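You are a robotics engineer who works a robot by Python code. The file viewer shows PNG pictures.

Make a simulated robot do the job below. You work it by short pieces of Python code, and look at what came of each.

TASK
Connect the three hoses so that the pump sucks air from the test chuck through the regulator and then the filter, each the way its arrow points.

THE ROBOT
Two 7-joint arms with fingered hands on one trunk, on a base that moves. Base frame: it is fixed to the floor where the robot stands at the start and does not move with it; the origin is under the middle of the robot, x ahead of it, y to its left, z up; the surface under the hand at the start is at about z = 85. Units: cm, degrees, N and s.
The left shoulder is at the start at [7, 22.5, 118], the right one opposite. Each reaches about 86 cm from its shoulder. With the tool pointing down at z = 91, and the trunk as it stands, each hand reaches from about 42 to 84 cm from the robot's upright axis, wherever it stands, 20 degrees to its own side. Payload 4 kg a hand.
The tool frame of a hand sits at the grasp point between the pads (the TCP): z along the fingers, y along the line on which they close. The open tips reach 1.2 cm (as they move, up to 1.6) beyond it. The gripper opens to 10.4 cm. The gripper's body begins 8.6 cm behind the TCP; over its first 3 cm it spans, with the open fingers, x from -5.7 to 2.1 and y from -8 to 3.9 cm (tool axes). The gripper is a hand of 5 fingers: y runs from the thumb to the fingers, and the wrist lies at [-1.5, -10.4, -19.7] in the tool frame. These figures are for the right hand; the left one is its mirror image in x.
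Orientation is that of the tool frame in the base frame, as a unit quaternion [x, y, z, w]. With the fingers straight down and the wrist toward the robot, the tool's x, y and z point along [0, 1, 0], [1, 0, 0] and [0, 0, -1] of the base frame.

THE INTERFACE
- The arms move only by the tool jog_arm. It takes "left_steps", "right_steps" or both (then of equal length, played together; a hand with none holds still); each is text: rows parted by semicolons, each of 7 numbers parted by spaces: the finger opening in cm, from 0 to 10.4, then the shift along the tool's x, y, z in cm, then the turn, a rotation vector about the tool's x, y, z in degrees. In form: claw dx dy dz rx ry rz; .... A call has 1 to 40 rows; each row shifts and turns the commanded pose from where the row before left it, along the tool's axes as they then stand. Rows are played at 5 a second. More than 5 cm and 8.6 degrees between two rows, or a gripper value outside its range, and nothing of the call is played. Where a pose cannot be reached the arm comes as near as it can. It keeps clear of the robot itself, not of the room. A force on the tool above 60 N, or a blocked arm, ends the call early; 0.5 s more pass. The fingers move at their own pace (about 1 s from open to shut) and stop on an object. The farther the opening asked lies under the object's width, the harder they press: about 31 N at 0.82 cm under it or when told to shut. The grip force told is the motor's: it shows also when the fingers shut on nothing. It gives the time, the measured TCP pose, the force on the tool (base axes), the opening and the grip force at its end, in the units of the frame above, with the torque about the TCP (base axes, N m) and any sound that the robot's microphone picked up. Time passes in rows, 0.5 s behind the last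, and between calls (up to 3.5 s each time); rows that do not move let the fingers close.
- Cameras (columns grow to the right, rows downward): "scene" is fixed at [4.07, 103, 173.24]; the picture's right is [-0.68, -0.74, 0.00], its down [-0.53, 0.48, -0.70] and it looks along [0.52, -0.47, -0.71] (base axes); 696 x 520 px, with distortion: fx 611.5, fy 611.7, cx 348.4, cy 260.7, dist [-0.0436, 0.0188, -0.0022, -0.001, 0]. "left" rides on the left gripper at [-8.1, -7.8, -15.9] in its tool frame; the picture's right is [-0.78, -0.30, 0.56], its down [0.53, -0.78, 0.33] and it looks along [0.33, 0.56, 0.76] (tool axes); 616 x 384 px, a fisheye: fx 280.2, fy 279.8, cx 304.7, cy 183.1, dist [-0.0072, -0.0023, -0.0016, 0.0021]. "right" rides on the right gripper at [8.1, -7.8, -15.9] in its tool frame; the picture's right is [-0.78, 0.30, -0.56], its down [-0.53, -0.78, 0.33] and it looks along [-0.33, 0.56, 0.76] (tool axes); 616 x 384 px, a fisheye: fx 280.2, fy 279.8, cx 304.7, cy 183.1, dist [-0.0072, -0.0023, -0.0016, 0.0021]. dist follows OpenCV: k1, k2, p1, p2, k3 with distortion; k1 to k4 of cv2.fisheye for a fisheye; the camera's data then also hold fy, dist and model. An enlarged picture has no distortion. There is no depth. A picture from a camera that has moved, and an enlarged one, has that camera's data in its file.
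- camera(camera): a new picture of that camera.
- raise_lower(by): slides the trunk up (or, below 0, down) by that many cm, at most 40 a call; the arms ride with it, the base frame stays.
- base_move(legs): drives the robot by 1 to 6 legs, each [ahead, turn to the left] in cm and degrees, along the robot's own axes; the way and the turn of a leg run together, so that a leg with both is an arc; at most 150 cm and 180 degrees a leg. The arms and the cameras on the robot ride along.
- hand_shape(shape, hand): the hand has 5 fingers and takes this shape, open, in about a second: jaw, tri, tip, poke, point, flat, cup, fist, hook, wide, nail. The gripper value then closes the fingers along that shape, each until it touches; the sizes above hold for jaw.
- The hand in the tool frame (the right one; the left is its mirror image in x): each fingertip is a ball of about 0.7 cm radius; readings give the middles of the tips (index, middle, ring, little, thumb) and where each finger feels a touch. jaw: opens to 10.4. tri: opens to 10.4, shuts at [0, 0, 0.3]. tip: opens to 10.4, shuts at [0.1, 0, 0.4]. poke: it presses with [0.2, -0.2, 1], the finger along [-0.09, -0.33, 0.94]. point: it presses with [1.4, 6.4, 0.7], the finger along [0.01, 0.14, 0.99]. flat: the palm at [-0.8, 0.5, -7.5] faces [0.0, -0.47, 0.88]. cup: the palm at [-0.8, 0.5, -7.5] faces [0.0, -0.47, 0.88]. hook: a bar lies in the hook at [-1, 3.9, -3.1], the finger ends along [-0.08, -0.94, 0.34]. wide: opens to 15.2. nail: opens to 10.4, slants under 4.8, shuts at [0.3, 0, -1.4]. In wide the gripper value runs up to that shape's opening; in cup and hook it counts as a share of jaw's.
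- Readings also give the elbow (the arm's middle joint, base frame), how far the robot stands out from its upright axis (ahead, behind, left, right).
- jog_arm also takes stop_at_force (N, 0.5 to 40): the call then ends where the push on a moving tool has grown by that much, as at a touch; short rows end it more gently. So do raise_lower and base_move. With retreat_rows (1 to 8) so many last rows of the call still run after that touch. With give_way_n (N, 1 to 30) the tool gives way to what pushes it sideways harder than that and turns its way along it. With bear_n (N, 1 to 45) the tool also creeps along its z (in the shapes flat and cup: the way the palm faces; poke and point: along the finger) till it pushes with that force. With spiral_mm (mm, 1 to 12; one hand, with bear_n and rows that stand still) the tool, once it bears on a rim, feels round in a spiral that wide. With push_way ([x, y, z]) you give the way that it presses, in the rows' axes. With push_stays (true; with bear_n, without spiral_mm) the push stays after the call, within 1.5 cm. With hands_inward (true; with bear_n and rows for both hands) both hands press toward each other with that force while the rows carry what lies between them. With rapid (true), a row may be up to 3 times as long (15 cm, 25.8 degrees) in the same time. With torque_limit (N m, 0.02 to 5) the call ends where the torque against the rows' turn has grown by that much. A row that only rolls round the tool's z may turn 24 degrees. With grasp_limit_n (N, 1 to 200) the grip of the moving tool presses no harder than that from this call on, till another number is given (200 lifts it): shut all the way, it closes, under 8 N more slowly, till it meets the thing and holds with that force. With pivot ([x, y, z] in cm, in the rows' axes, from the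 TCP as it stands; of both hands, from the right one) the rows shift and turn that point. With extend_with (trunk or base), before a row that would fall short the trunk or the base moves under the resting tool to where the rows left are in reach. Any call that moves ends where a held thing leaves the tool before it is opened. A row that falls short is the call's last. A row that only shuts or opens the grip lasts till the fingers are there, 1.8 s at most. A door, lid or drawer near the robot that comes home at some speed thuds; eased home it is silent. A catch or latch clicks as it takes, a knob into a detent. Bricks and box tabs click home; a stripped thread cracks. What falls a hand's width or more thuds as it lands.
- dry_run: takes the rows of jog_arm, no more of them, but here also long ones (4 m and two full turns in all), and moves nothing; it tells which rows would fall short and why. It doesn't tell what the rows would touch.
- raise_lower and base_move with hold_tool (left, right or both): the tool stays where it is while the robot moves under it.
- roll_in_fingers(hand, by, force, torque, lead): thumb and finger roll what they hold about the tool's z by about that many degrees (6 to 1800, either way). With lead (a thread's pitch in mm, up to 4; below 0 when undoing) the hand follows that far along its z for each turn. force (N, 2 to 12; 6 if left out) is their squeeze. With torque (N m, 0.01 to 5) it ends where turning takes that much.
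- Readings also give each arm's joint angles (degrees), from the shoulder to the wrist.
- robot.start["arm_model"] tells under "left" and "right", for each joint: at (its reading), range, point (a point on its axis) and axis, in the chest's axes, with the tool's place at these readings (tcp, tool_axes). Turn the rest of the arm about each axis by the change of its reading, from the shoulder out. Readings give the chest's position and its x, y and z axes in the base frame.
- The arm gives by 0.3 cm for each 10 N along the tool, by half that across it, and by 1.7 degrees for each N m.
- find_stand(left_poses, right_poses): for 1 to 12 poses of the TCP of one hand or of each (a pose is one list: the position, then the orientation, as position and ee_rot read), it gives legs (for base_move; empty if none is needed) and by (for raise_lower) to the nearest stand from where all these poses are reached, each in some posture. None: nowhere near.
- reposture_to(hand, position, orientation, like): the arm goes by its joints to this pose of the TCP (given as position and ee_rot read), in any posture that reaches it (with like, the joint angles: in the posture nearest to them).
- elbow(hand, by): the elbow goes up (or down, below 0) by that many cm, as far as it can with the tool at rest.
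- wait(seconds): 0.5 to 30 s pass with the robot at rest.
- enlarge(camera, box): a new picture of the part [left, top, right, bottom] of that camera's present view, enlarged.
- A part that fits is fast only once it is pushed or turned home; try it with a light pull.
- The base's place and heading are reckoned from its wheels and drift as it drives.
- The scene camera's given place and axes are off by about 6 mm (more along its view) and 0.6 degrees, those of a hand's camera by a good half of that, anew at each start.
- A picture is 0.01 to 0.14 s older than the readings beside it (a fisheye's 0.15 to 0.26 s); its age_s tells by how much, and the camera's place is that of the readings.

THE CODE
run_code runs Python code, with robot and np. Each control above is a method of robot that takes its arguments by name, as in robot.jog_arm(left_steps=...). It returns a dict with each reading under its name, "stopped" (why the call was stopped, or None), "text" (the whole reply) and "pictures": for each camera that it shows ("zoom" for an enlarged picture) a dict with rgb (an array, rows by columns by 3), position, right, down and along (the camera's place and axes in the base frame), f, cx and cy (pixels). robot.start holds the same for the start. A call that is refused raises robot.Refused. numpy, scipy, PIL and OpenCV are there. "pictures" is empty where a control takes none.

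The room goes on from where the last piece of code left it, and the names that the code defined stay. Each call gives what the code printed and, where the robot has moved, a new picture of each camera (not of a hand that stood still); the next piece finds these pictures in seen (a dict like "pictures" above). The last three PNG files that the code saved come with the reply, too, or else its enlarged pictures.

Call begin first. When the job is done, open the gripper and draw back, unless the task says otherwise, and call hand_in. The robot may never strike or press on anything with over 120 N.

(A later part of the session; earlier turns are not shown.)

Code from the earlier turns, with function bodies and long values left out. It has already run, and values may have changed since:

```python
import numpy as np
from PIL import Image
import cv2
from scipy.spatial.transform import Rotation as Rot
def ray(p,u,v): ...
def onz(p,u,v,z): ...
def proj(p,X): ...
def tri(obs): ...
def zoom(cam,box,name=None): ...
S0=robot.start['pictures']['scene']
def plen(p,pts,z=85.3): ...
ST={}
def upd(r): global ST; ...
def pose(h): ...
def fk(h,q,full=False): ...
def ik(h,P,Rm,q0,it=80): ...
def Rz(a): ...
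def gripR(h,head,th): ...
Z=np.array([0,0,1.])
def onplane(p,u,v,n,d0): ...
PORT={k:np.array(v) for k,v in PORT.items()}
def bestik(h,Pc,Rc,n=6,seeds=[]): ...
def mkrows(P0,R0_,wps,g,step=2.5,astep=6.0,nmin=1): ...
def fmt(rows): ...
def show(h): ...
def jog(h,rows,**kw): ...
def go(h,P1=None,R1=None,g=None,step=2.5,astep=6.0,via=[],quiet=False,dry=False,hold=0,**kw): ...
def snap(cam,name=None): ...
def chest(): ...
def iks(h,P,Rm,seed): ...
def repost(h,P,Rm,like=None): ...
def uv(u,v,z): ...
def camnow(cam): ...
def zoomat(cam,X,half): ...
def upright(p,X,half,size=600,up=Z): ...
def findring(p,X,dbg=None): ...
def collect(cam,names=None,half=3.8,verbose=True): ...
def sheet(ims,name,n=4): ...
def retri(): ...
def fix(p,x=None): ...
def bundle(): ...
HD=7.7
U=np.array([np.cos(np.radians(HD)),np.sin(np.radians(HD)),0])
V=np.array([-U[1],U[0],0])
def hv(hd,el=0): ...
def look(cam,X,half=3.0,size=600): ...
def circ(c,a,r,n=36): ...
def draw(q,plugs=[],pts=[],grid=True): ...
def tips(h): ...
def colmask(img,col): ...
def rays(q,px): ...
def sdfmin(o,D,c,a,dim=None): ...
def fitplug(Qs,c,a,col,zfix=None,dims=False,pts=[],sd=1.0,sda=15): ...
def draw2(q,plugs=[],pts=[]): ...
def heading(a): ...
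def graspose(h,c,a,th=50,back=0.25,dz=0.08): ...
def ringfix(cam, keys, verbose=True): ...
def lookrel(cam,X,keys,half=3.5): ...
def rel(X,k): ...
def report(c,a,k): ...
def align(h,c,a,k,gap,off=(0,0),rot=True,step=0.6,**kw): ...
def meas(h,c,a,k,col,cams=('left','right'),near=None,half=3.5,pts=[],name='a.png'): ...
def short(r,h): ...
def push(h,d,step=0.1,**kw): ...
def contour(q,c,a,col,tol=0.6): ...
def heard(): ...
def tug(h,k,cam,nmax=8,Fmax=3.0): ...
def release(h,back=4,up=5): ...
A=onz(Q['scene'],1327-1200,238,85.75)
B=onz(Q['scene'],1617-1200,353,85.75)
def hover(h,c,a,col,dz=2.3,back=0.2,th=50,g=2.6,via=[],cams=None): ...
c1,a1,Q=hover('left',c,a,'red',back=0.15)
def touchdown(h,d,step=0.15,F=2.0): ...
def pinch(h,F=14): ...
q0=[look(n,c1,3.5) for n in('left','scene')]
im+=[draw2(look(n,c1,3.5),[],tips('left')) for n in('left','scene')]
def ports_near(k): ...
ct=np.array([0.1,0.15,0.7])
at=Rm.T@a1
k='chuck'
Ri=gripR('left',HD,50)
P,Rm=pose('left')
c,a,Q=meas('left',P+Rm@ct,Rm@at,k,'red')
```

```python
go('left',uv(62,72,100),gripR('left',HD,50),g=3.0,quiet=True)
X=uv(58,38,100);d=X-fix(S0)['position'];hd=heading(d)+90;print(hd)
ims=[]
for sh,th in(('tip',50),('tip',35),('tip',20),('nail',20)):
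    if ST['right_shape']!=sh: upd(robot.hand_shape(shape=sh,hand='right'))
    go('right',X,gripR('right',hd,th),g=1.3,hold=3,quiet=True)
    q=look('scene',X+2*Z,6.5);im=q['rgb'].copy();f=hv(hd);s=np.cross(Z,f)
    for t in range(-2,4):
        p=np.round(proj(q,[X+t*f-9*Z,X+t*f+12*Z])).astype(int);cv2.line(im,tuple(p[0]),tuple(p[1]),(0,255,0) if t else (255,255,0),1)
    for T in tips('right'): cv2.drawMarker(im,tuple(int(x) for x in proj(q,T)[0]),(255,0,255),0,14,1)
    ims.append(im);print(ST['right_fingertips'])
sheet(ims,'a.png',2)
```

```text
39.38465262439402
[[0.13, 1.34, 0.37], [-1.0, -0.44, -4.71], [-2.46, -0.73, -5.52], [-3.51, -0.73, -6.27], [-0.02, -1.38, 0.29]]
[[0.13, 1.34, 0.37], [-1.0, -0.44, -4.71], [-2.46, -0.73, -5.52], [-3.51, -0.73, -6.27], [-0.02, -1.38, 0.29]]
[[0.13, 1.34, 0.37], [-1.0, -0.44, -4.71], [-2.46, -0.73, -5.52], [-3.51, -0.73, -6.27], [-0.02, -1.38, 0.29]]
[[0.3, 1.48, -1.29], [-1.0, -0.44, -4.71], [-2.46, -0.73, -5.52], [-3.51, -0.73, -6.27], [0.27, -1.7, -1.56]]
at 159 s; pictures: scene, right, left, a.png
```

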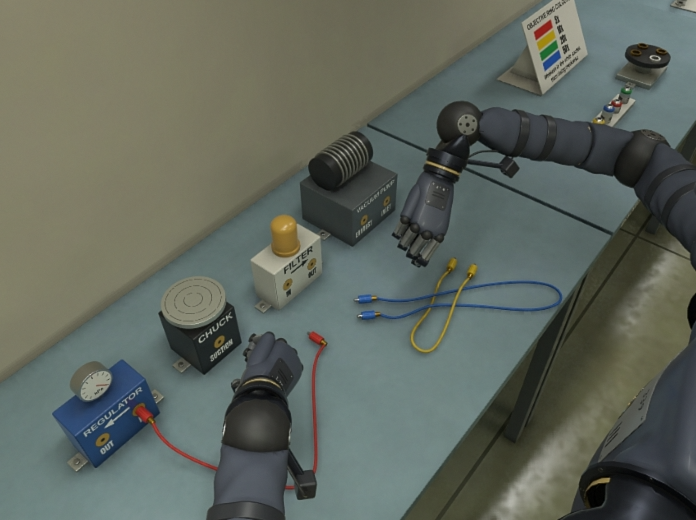

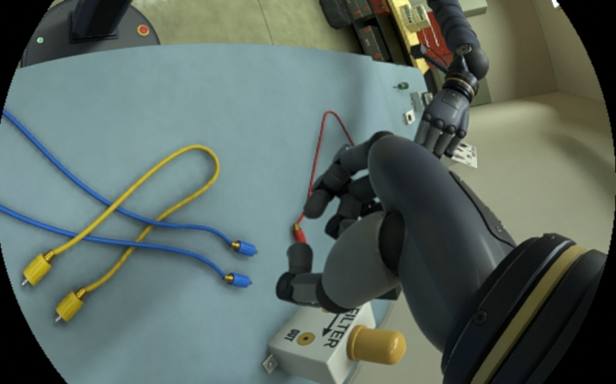

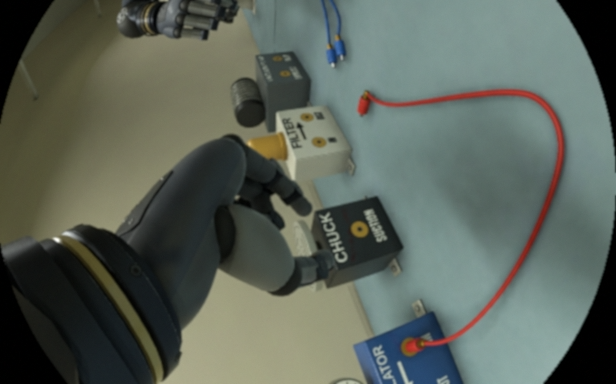

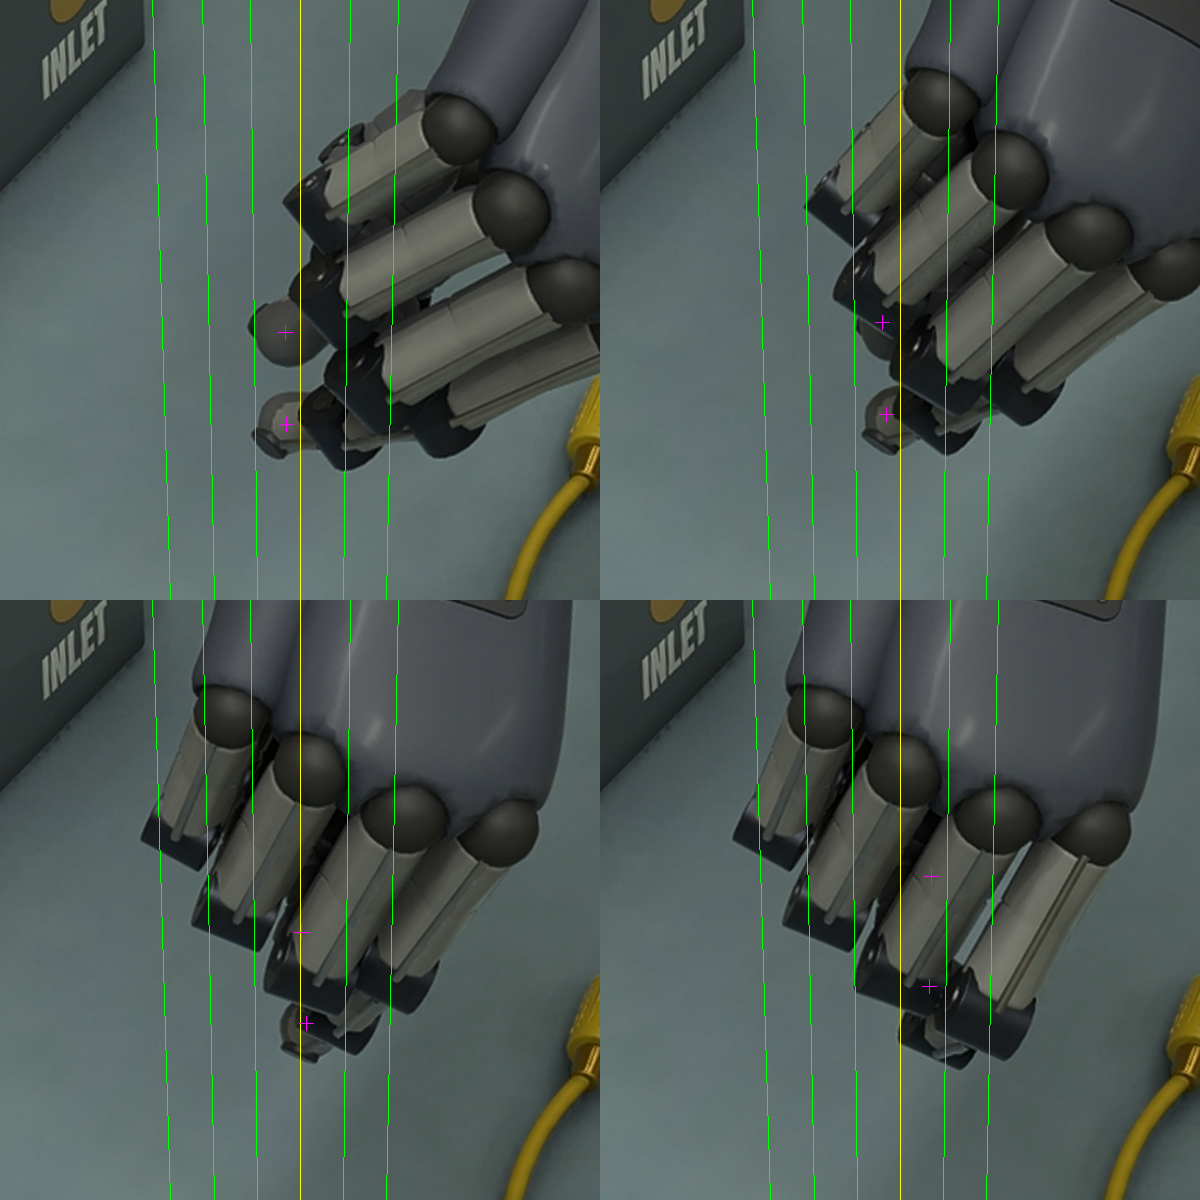

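```python
upd(robot.hand_shape(shape='tip',hand='right'))
go('right',uv(62,40,97),gripR('right',20,45),g=3.0,hold=2)
X=onz(fix(S0),318,338.5,85.75);print(X)
go('left',uv(58,72,100),gripR('left',HD,45),hold=2)
upd(robot.wait(seconds=0.5))
Q={n:look(n,X,4) for n in('left','right','scene')}
c,a=fitplug([Q['left'],Q['right']],X,hv(10),'red',zfix=85.72)
sheet([draw2(q,[(c,a)]) for q in Q.values() if q],'b.png',3)
```

```text
right P [56.04 47.96 97.13] q [64.3, 54.3, -67.9, 109.9, 87.3, -40.8, -72.2] F [0.4, 0.2, -0.1] w 2.66 gf 0.0 stop None
  err [-0.04  0.01  0.13] 0.18
[58.5  61.83 85.75]
left P [47.77 79.22 99.75] q [66.5, 72.7, -69.6, 126.3, 73.3, -37.4, -47.3] F [0.5, -0.1, 0.1] w 3.14 gf 0.1 stop None
  err [-0.06  0.1  -0.25] 0.46
fit [59.05 61.83 85.67  8.52  0.65] n 230 med 0.032
at 163 s; pictures: scene, right, left, b.png
```

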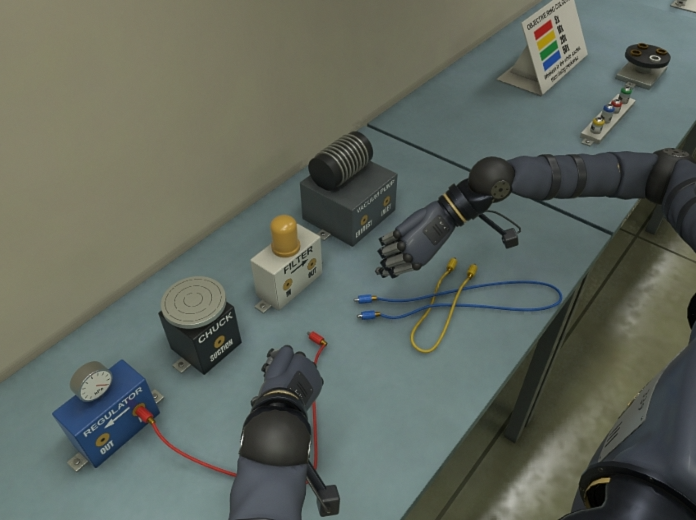

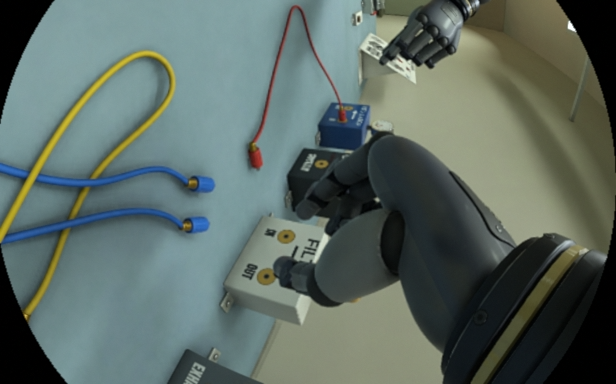

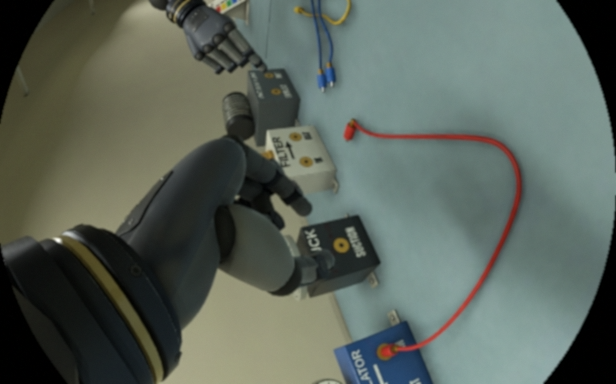

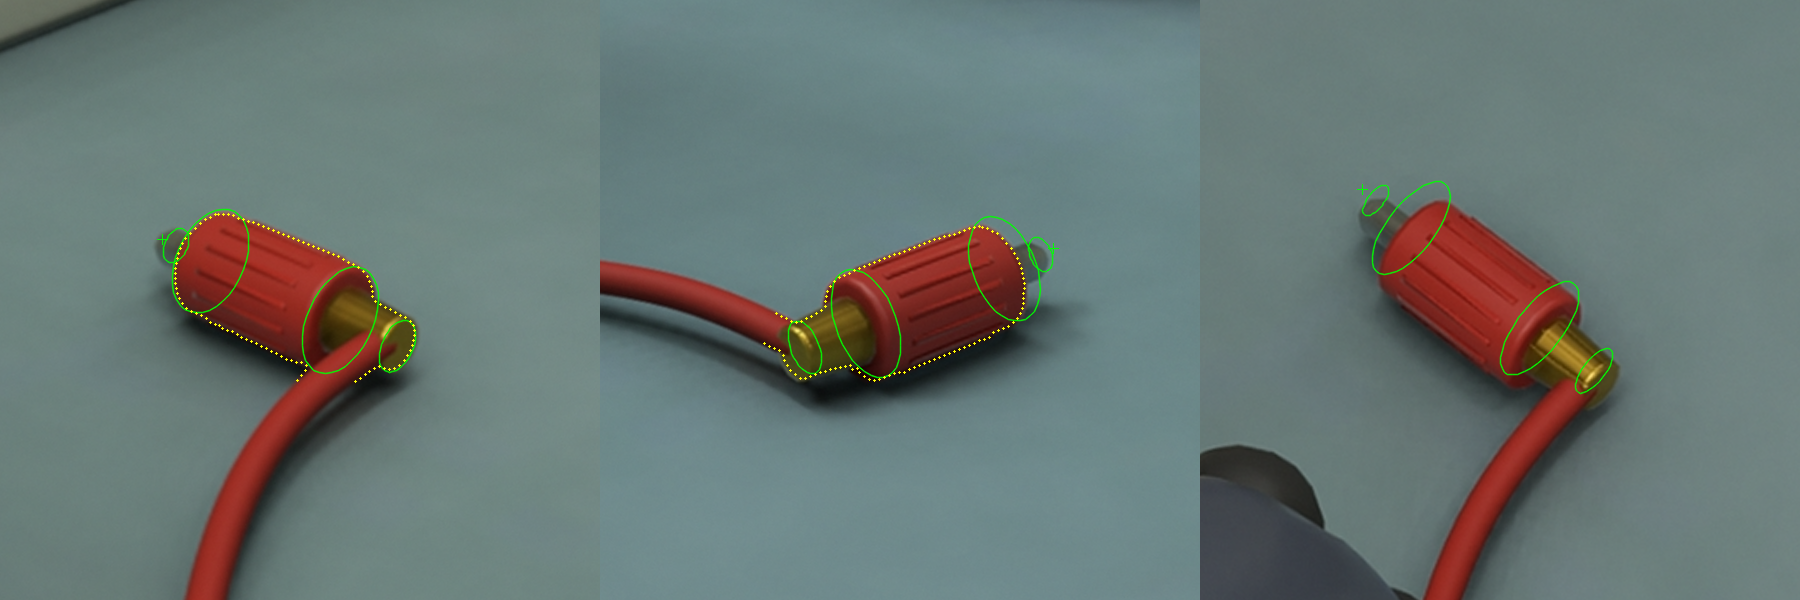

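```python
c1,a1,Q=hover('left',c,a,'red',back=0.0,th=45,g=2.8)
P,Rm=pose('left');go('left',P-1.4*Z,Rm,step=0.4,quiet=True)
touchdown('left',1.3,0.12,2.5)
def st(h): print('  w',ST[h+'_gripper_width'],'gf',ST[h+'_grip_force'],'tips',ST[h+'_fingertips'][0],ST[h+'_fingertips'][4],'touch',[t for t in (ST.get(h+'_touch') or []) if t],'F',ST[h+'_contact_force'],ST['stopped'])
def two(X,half=2.6,cams=('left','right','scene')): return [cv2.resize(look(n,X,half)['rgb'],(400,400)) for n in cams]
im=two(c1)
jog('left',[[0,0,0,0,0,0,0]]*5,grasp_limit_n=5);st('left');im+=two(c1)
P,Rm=pose('left');go('left',P+0.8*Z,Rm,step=0.2,quiet=True);st('left');im+=two(c1+0.8*Z)
upd(robot.wait(seconds=3));st('left');im+=two(c1+0.8*Z)
sheet(im,'b.png',3)
```

```text
left P [58.69 61.76 88.36] q [60.4, 32.6, -77.0, 99.6, 39.8, -39.2, -27.5] F [0.4, -0.6, 0.2] w 2.75 gf 0.0 stop None
  err [-0.13 -0.    0.15] 0.39
fit [59.28 61.77 85.68  9.22  0.28] n 102 med 0.011
down to [58.81 61.65 86.04] True [[-0.29, 2.28, 1.26], None, None, None, [-0.39, -2.5, 1.19]] [-0.2, -0.2, 0.6]
  w 0.76 gf 4.7 tips [-0.14, 1.04, 0.56] [-0.02, -1.52, 0.31] touch [[-0.19, 0.75, 0.83], [-0.02, -0.94, 0.33]] F [0.1, -1.1, 3.0] None
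  w 0.63 gf 3.4 tips [-0.14, 1.04, 0.56] [-0.03, -1.59, 0.28] touch [[-0.05, 0.45, 0.57], [-0.12, -1.06, 0.34]] F [-0.7, -0.6, 0.3] None
  w 0.63 gf 3.1 tips [-0.14, 1.04, 0.56] [-0.03, -1.59, 0.28] touch [[-0.13, 0.5, 0.43], [-0.07, -1.04, 0.34]] F [-0.9, -0.2, -0.2] None
at 177 s; pictures: scene, left, a.png, b.png
```

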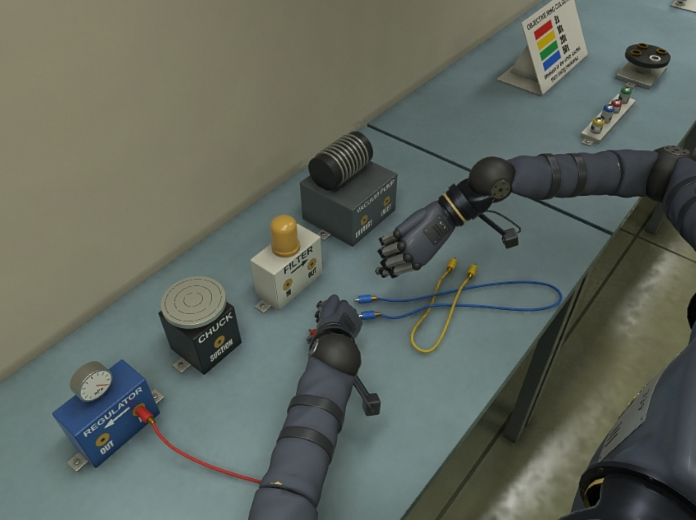

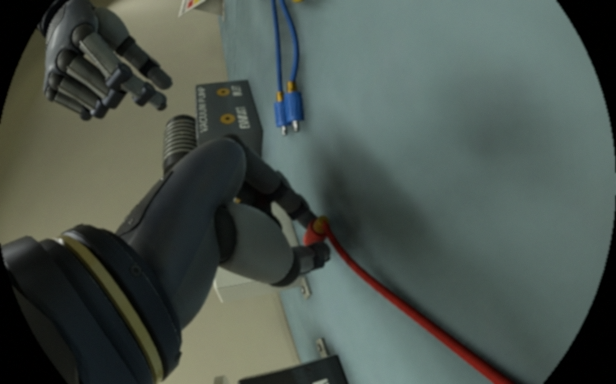

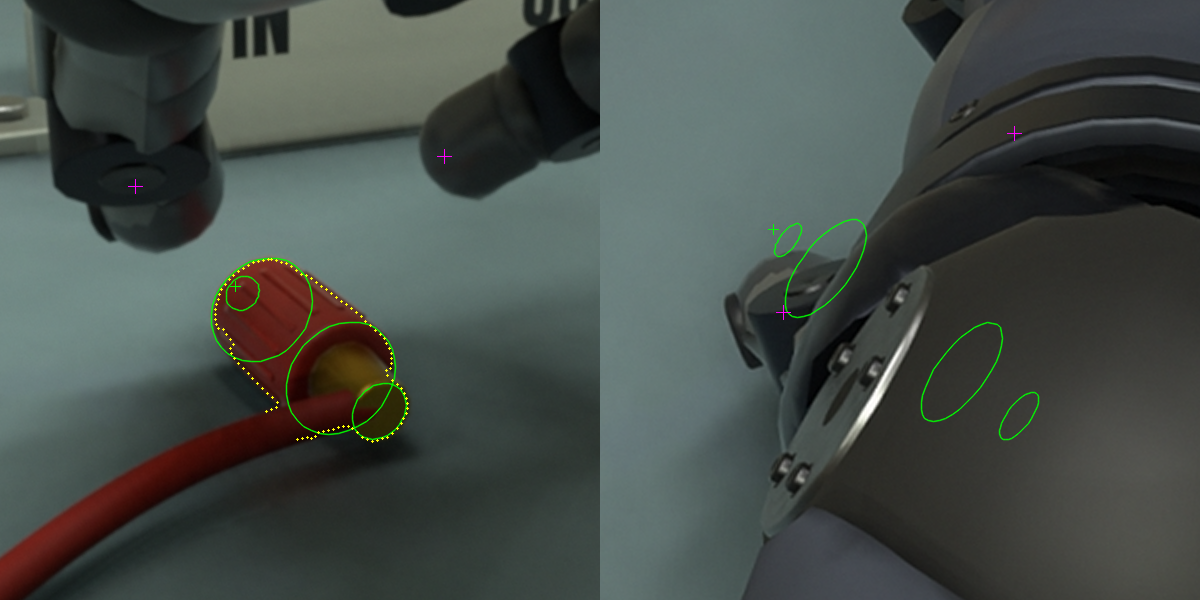

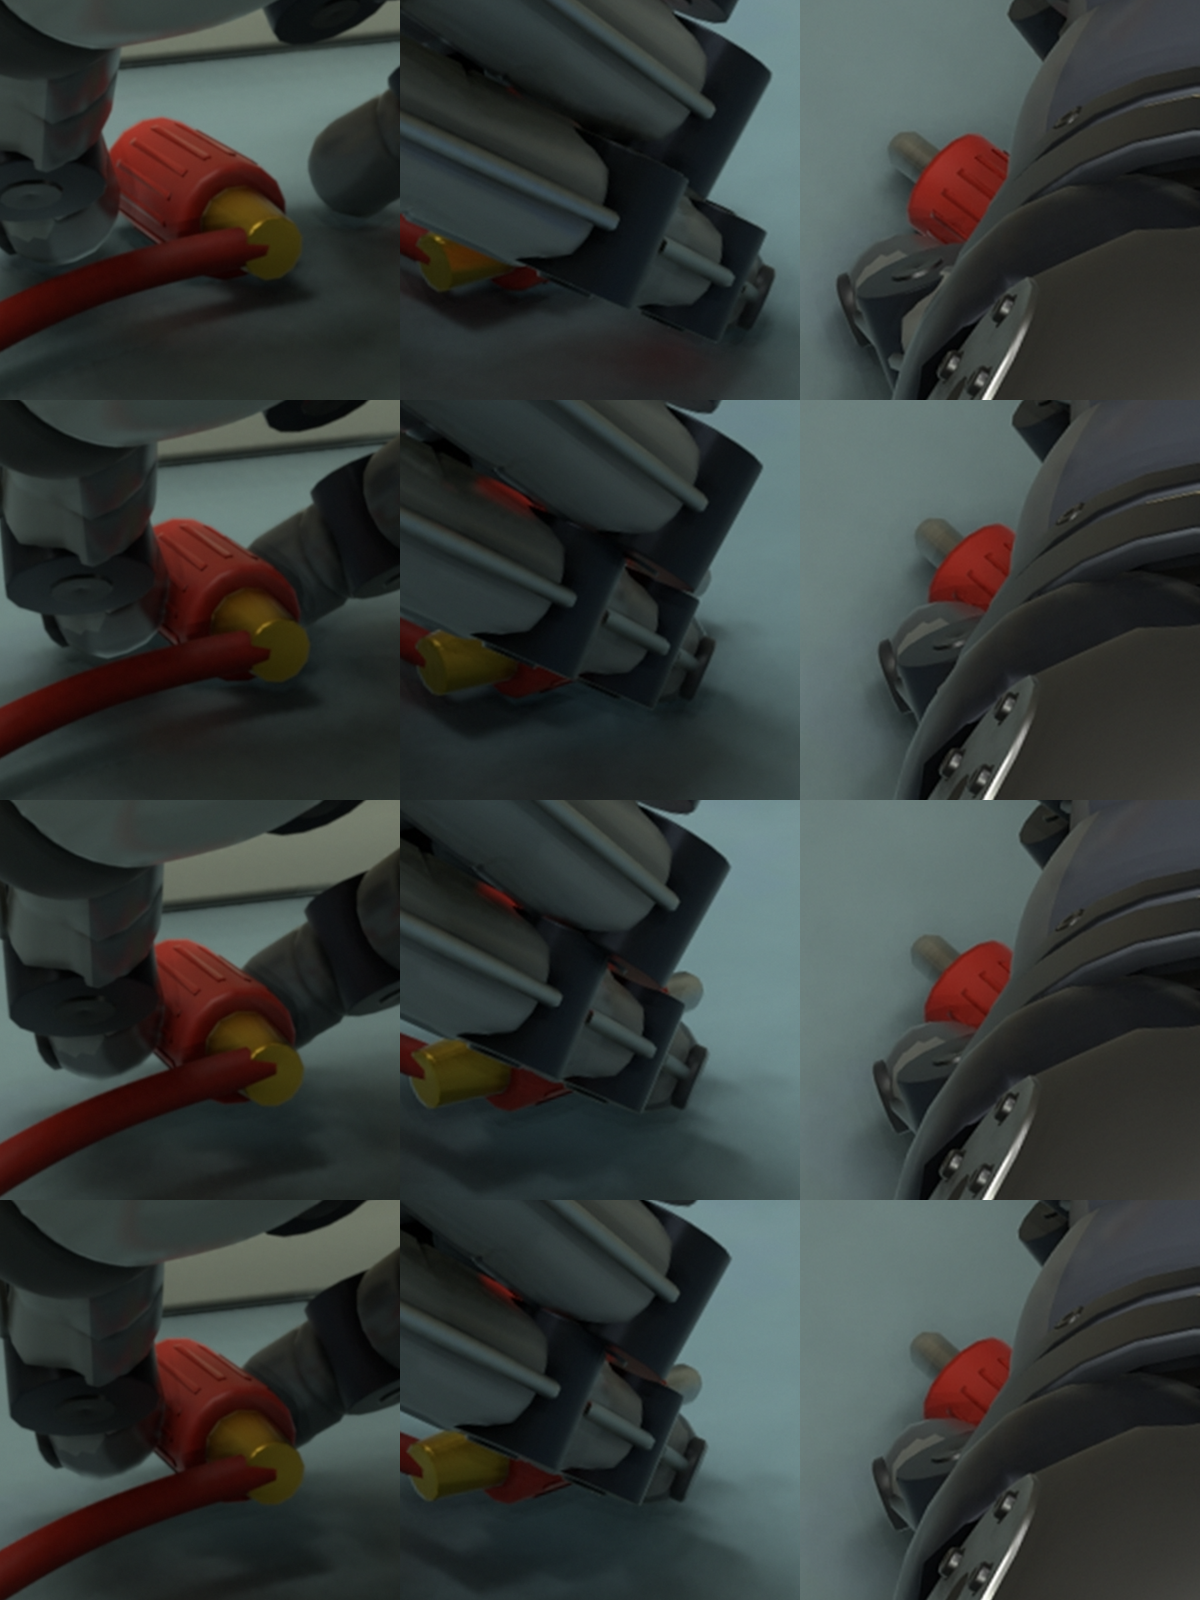

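```python
im=[]
for F in(8,12,16):
    jog('left',[[0,0,0,0,0,0,0]]*5,grasp_limit_n=F);print(F);st('left');upd(robot.wait(seconds=2));st('left');im+=two(c1+0.8*Z)
    t=ST['left_fingertips']
    if t[0][1]-t[4][1]<2.15: break
sheet(im,'b.png',3)
```

```text
8
  w 0.61 gf 3.4 tips [-0.14, 1.04, 0.56] [-0.03, -1.59, 0.28] touch [[-0.06, 0.44, 0.46], [-0.01, -0.94, 0.27]] F [-0.3, -0.7, -0.7] None
  w 0.61 gf 3.2 tips [-0.14, 1.04, 0.56] [-0.03, -1.59, 0.28] touch [[0.04, 0.49, 0.44], [0.03, -0.94, 0.36]] F [-0.1, 0.1, -0.2] None
12
  w 0.62 gf 5.3 tips [-0.14, 1.04, 0.56] [0.03, -1.47, 0.34] touch [[-0.09, 0.42, 0.49], [-0.06, -0.95, 0.3]] F [-0.1, -0.9, -0.5] None
  w 0.42 gf 5.2 tips [-0.14, 1.04, 0.56] [-0.1, -1.51, 0.36] touch [[-0.14, 0.65, 0.51], [-0.14, -0.87, 0.42]] F [0.1, 0.0, 0.3] None
16
  w 0.47 gf 7.7 tips [-0.14, 1.04, 0.56] [-0.05, -1.45, 0.28] touch [[-0.05, 0.62, 0.48], [-0.22, -0.87, 0.22]] F [-0.4, 0.2, -0.4] None
  w 0.68 gf 7.0 tips [-0.14, 1.04, 0.56] [0.02, -1.5, 0.28] touch [[-0.08, 0.44, 0.47], [0.03, -1.02, 0.3]] F [-0.8, -0.2, 0.3] None
at 186 s; pictures: scene, b.png
```

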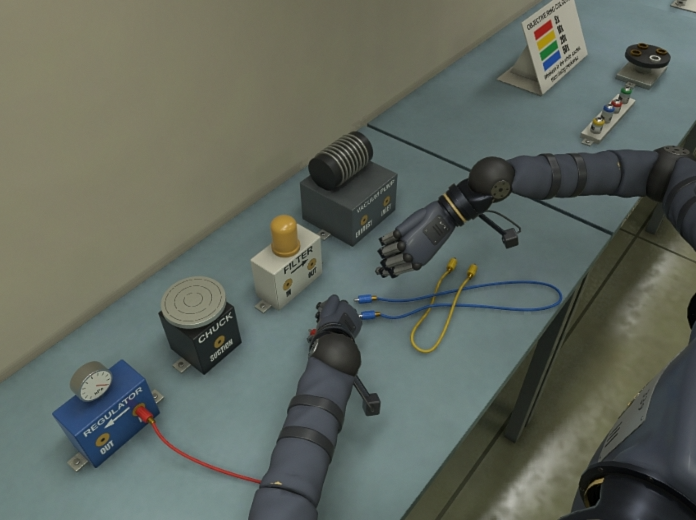

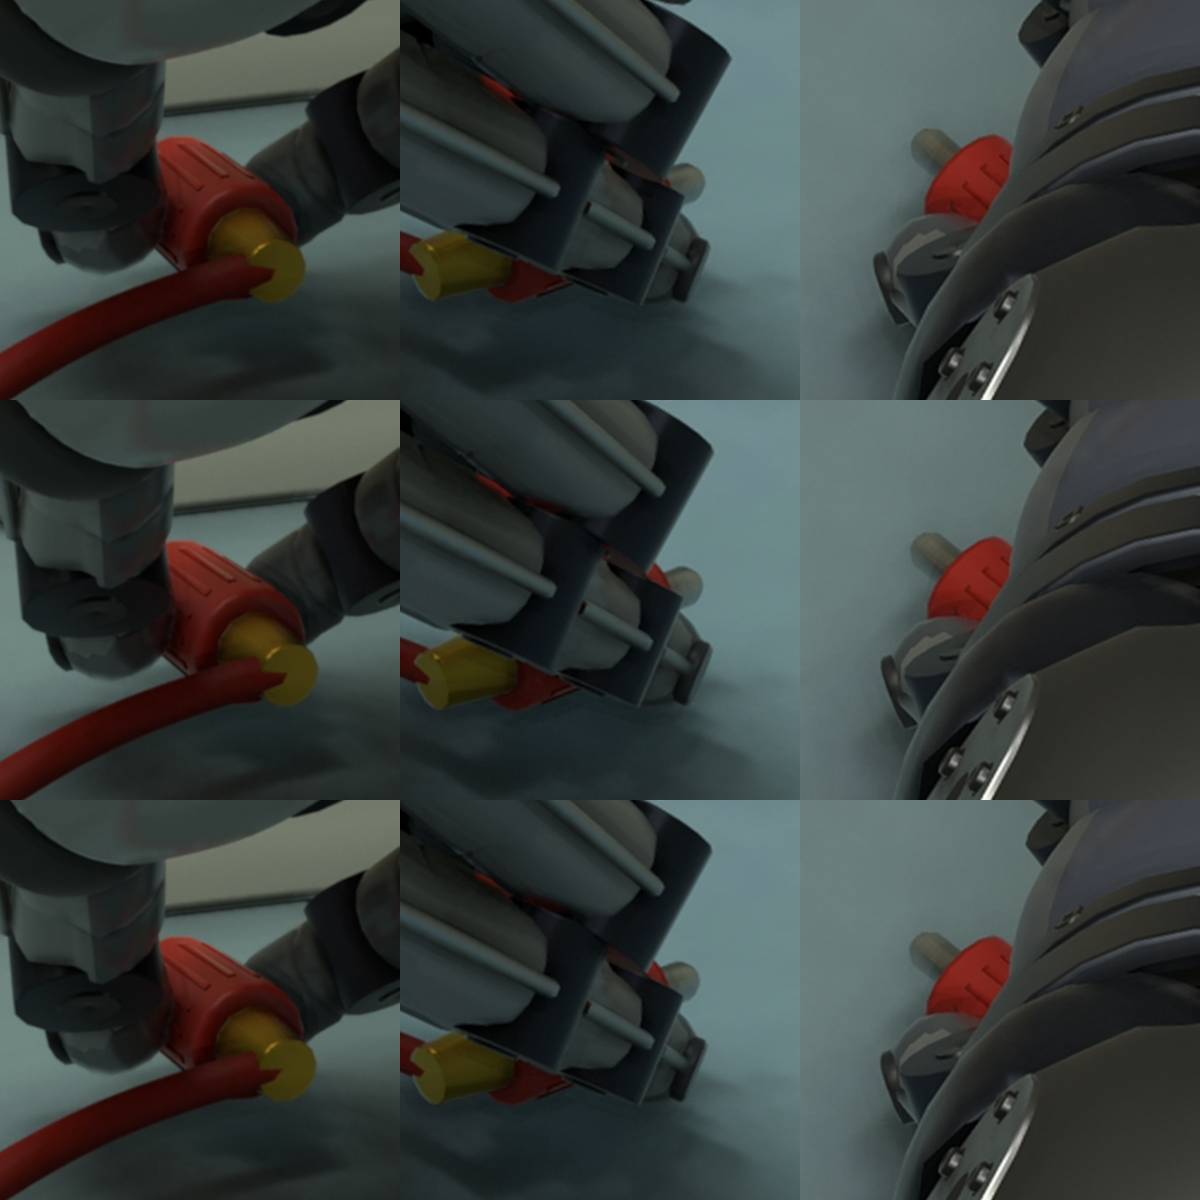

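```python
def ok(r):
    if r['stopped']: raise RuntimeError(r['stopped'])
P,Rm=pose('left');ct=np.array([0.1,-0.2,0.6]);at=Rm.T@hv(9,7)
ok(go('left',P+[0,0,3],Rm,step=0.5));st('left')
k='chuck';Ri=gripR('left',HD,45)
ok(go('left',PORT[k]-7.0*U-Ri@ct,Ri,step=1.0,astep=3,hold=2));st('left')
go('right',uv(68,43,97),gripR('right',20,45),hold=2)
P,Rm=pose('left')
c,a,Q=meas('left',P+Rm@ct,Rm@at,k,'red')
```

```text
left P [58.79 61.73 89.79] q [61.8, 32.9, -76.3, 100.7, 41.3, -40.8, -27.7] F [-0.4, 0.2, -0.1] w 0.68 gf 7.0 stop None
  err [ 0.19 -0.02 -0.17] 0.24
  w 0.68 gf 7.0 tips [-0.14, 1.04, 0.56] [0.02, -1.5, 0.28] touch [[-0.08, 0.54, 0.46], [-0.04, -0.99, 0.25]] F [-0.4, 0.2, -0.1] None
left P [59.5  74.89 90.14] q [66.3, 50.0, -80.0, 98.9, 68.7, -28.8, -52.6] F [0.5, 0.1, -0.6] w 0.68 gf 7.2 stop None
  err [-0.01 -0.1  -0.04] 0.35
  w 0.68 gf 7.2 tips [-0.14, 1.04, 0.56] [0.02, -1.5, 0.28] touch [[-0.1, 0.49, 0.55], [0.03, -0.99, 0.37]] F [0.5, 0.1, -0.6] None
right P [61.66 51.6  96.99] q [67.9, 43.5, -69.1, 95.8, 89.4, -42.6, -76.9] F [0.3, -1.0, -0.1] w 2.66 gf 0.0 stop None
  err [ 0.03 -0.12 -0.01] 0.18
left filIN shift [-0.06 -0.1   0.07] radius 1.159
right chuck shift [-0.05  0.02 -0.01] radius 1.122
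fit [59.63 74.85 89.72  3.48  0.09] n 204 med 0.027
tip rel (u,v,z) [-5.28 -0.51 -0.11] yaw -4.2 pitch 0.1
at 193 s; pictures: scene, right, left, a.png
```

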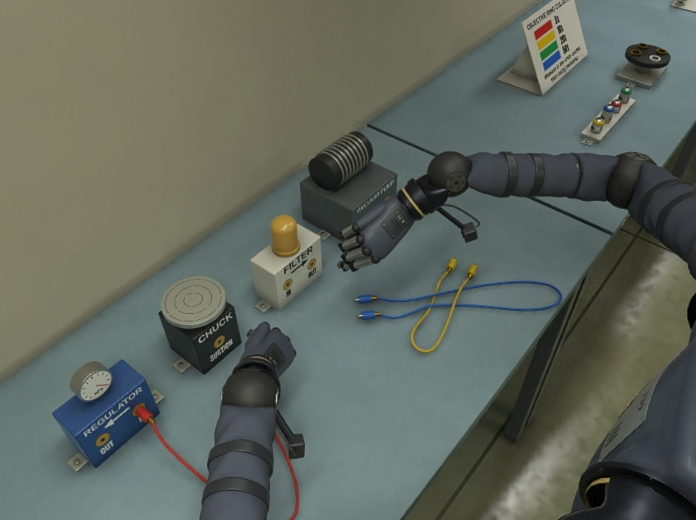

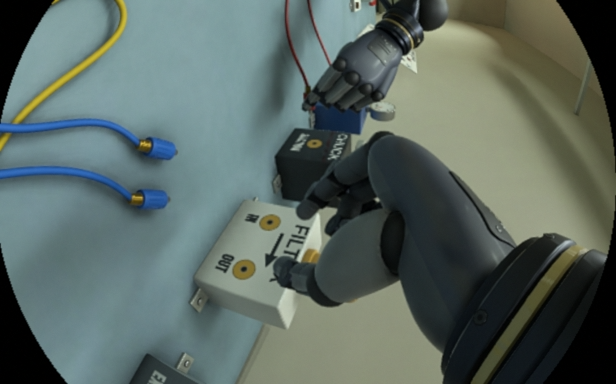

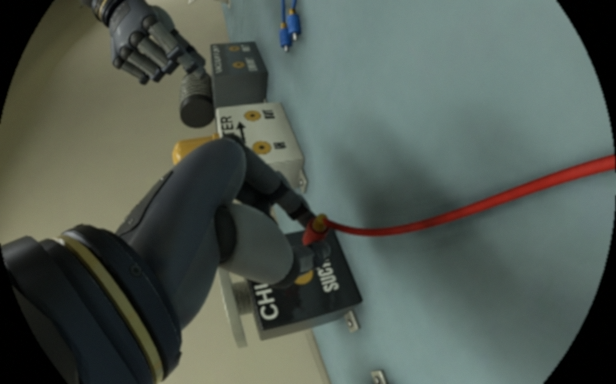

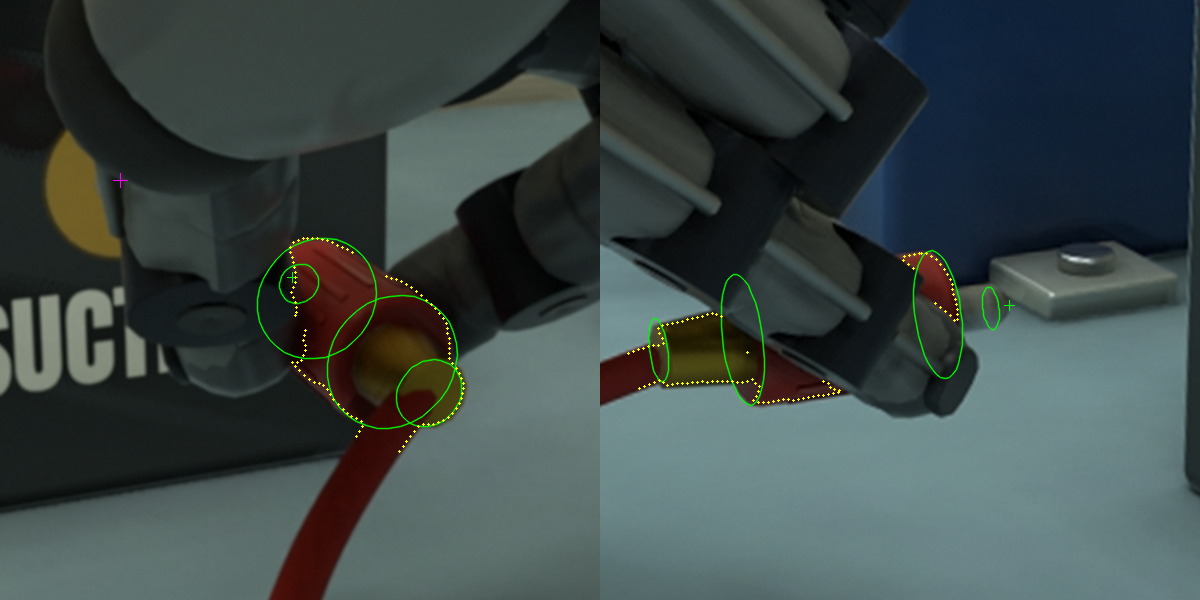

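```python
def roll(h,c,a,deg):
    P,Rm=pose(h);dR=Rot.from_rotvec(a*np.radians(deg)).as_matrix()
    return go(h,c+dR@(P-c),dR@Rm,astep=2,hold=1)
ok(roll('left',c,a,18));st('left')
c,a=align('left',c,a,k,2.0);st('left')
go('right',uv(69,45,97),gripR('right',45,45),dry=True)
go('right',uv(69,45,97),gripR('right',45,45),hold=2)
c,a,Q=meas('left',c,a,k,'red')
Image.fromarray(look('right',PORT[k]+[-3,0,3],9,700)['rgb']).save('b.png')
```

```text
left P [59.46 74.9  90.14] q [71.2, 44.5, -83.7, 100.8, 52.8, -45.5, -44.7] F [-0.1, 1.0, 0.1] w 0.69 gf 7.6 stop None
  err [-0.06  0.15 -0.  ] 0.32
  w 0.69 gf 7.6 tips [-0.14, 1.04, 0.56] [0.02, -1.5, 0.28] touch [[-0.04, 0.5, 0.46], [-0.05, -1.05, 0.3]] F [-0.1, 1.0, 0.1] None
left P [62.57 75.49 90.16] q [71.9, 40.3, -82.8, 93.6, 52.8, -46.6, -43.7] F [-0.4, -1.1, -0.3] w 0.69 gf 6.8 stop None
  err [-0.09 -0.19 -0.09] 0.23
  w 0.69 gf 6.8 tips [-0.14, 1.04, 0.56] [0.02, -1.5, 0.28] touch [[-0.1, 0.6, 0.54], [-0.06, -1.07, 0.32]] F [-0.4, -1.1, -0.3] None
every row is in reach
right fingertips at the last pose, as now bent (base frame): [[61.0, 55.6, 96.7], [60.8, 51.7, 101.0], [61.4, 51.9, 102.7], [61.7, 52.0, 103.9], [64.1, 52.4, 96.8]]
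right P [62.45 53.89 97.07] q [67.4, 32.9, -61.7, 74.3, 112.7, -64.4, -116.9] F [0.3, 0.2, 0.2] w 2.66 gf 0.0 stop None
  err [0.1  0.05 0.07] 0.45
left filIN shift [-0.19 -0.27  0.01] radius 1.153
right filIN shift [ 0.04 -0.1  -0.13] radius 1.142
fit [62.76 75.59 89.77  8.57  0.71] n 144 med 0.029
tip rel (u,v,z) [-2.08 -0.02 -0.04] yaw 0.9 pitch 0.7
at 199 s; pictures: scene, right, left, a.png, b.png
```

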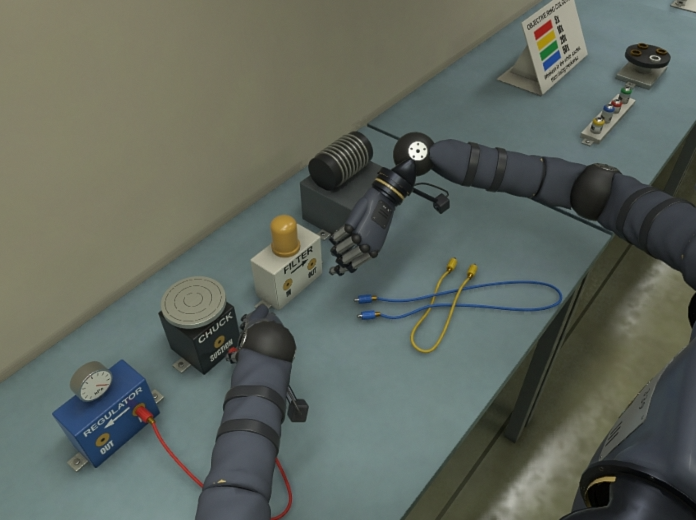

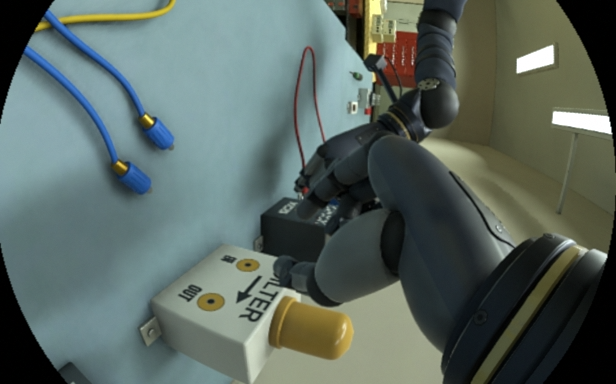

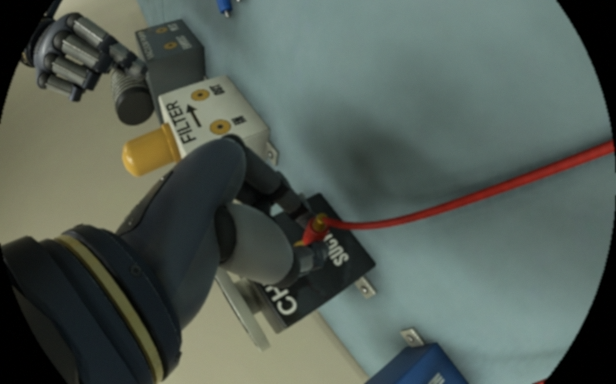

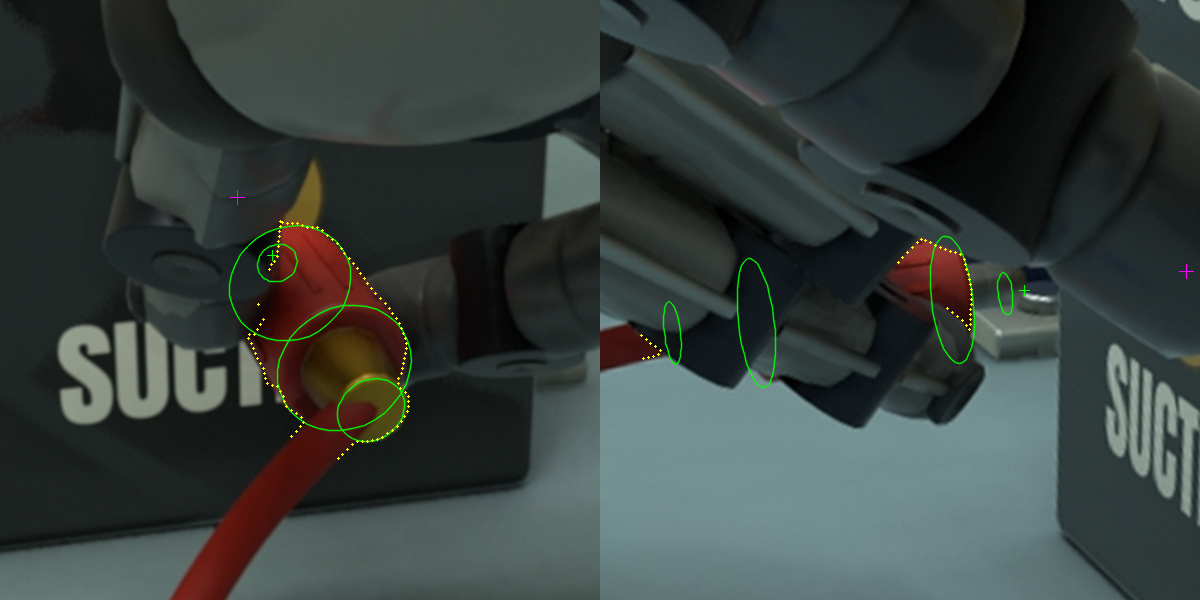

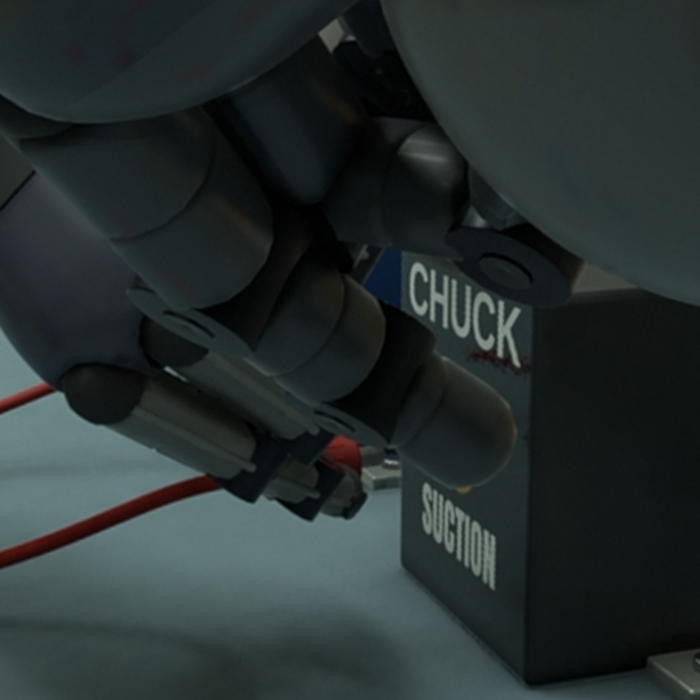

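```python
go('right',uv(69,44,100),gripR('right',35,62),hold=2)
c,a,Q=meas('left',c,a,k,'red',half=3.0)
Image.fromarray(look('right',PORT[k]+[-3,0,3],9,700)['rgb']).save('b.png')
```

```text
right P [ 62.61  52.8  100.09] q [59.7, 42.6, -58.0, 91.6, 109.1, -42.6, -116.3] F [-0.1, -0.2, 0.1] w 2.66 gf 0.0 stop None
  err [ 0.13 -0.05  0.09] 0.16
left filIN shift [-0.19 -0.28  0.03] radius 1.153
right chuck shift [ 0.05 -0.02 -0.  ] radius 1.063
fit [62.75 75.63 89.85  9.55  0.81] n 194 med 0.021
tip rel (u,v,z) [-2.08  0.07  0.05] yaw 1.8 pitch 0.8
at 201 s; pictures: scene, right, a.png, b.png
```

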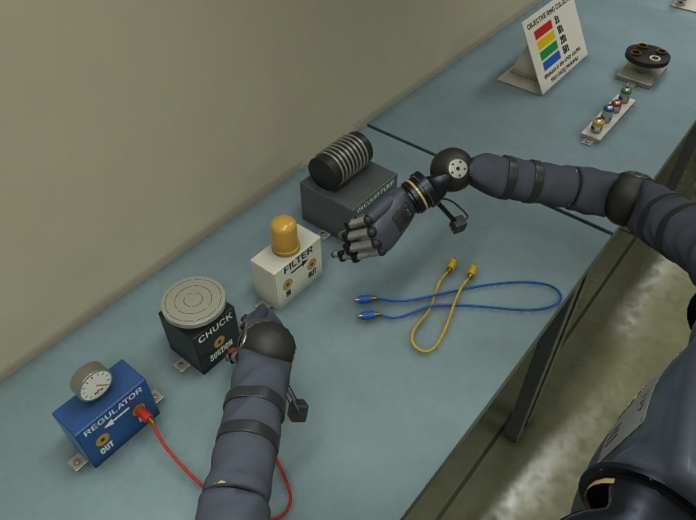

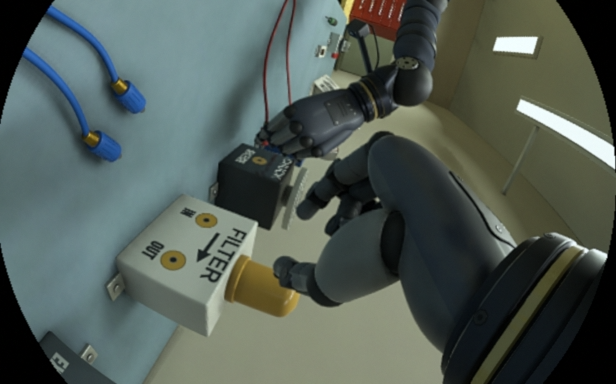

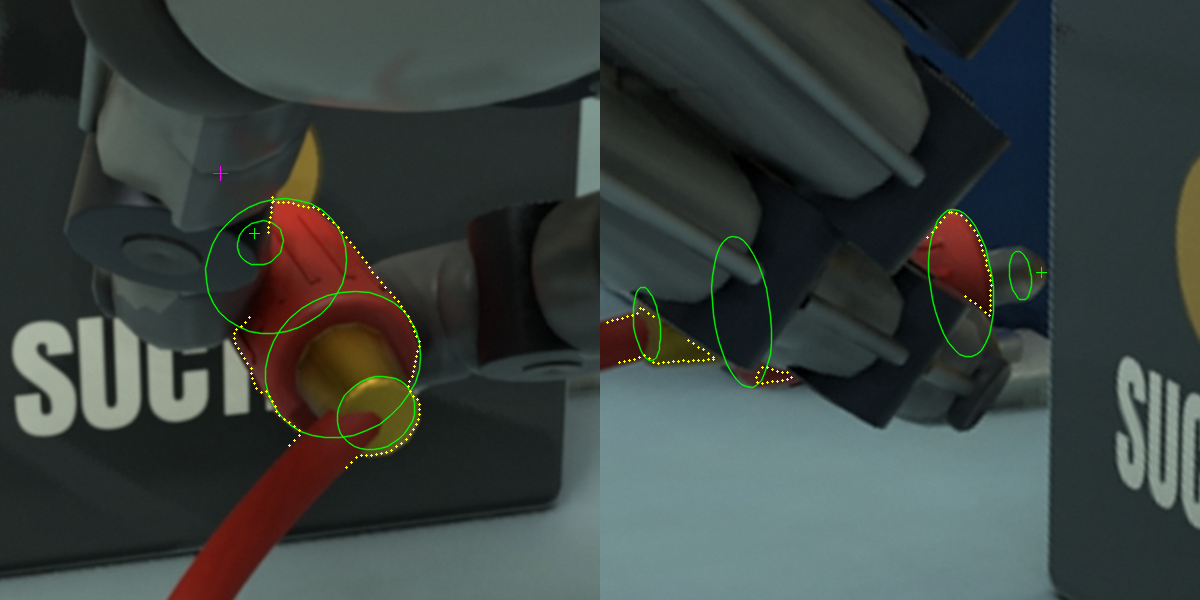

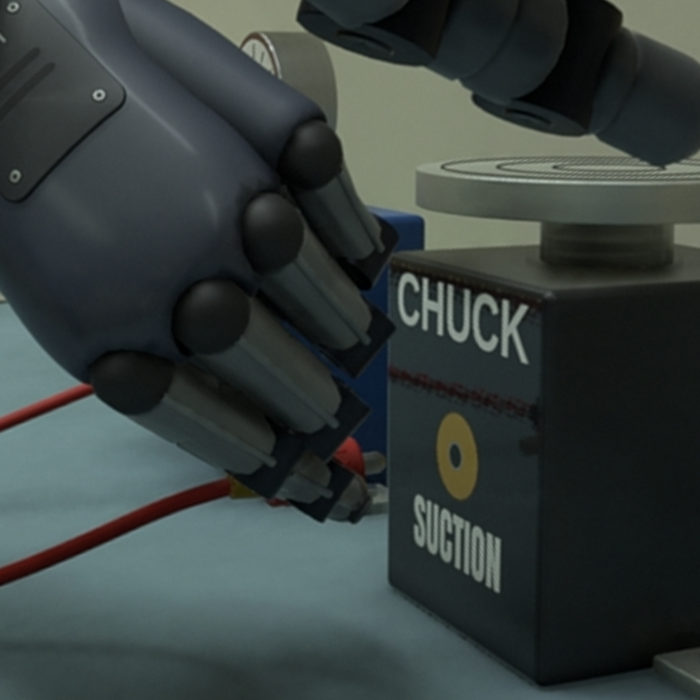

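```python
c=c+0.08*V+0.03*Z
c,a=align('left',c,a,k,0.4,step=0.3,stop_at_force=4)
c,a,Q=meas('left',c,a,k,'red',half=2.6)
```

```text
left P [64.39 75.73 90.33] q [73.2, 38.6, -82.9, 88.4, 58.9, -45.0, -50.8] F [0.2, 0.2, -0.5] w 0.69 gf 7.2 stop None
  err [ 0.08 -0.02  0.01] 0.29
left filIN shift [-0.24 -0.25 -0.08] radius 1.146
right filIN shift [ 0.04 -0.03  0.01] radius 1.153
fit [64.56 75.87 89.81  8.66 -0.07] n 220 med 0.026
tip rel (u,v,z) [-0.26  0.03 -0.02] yaw 1.0 pitch -0.1
at 203 s; pictures: scene, left, a.png
```

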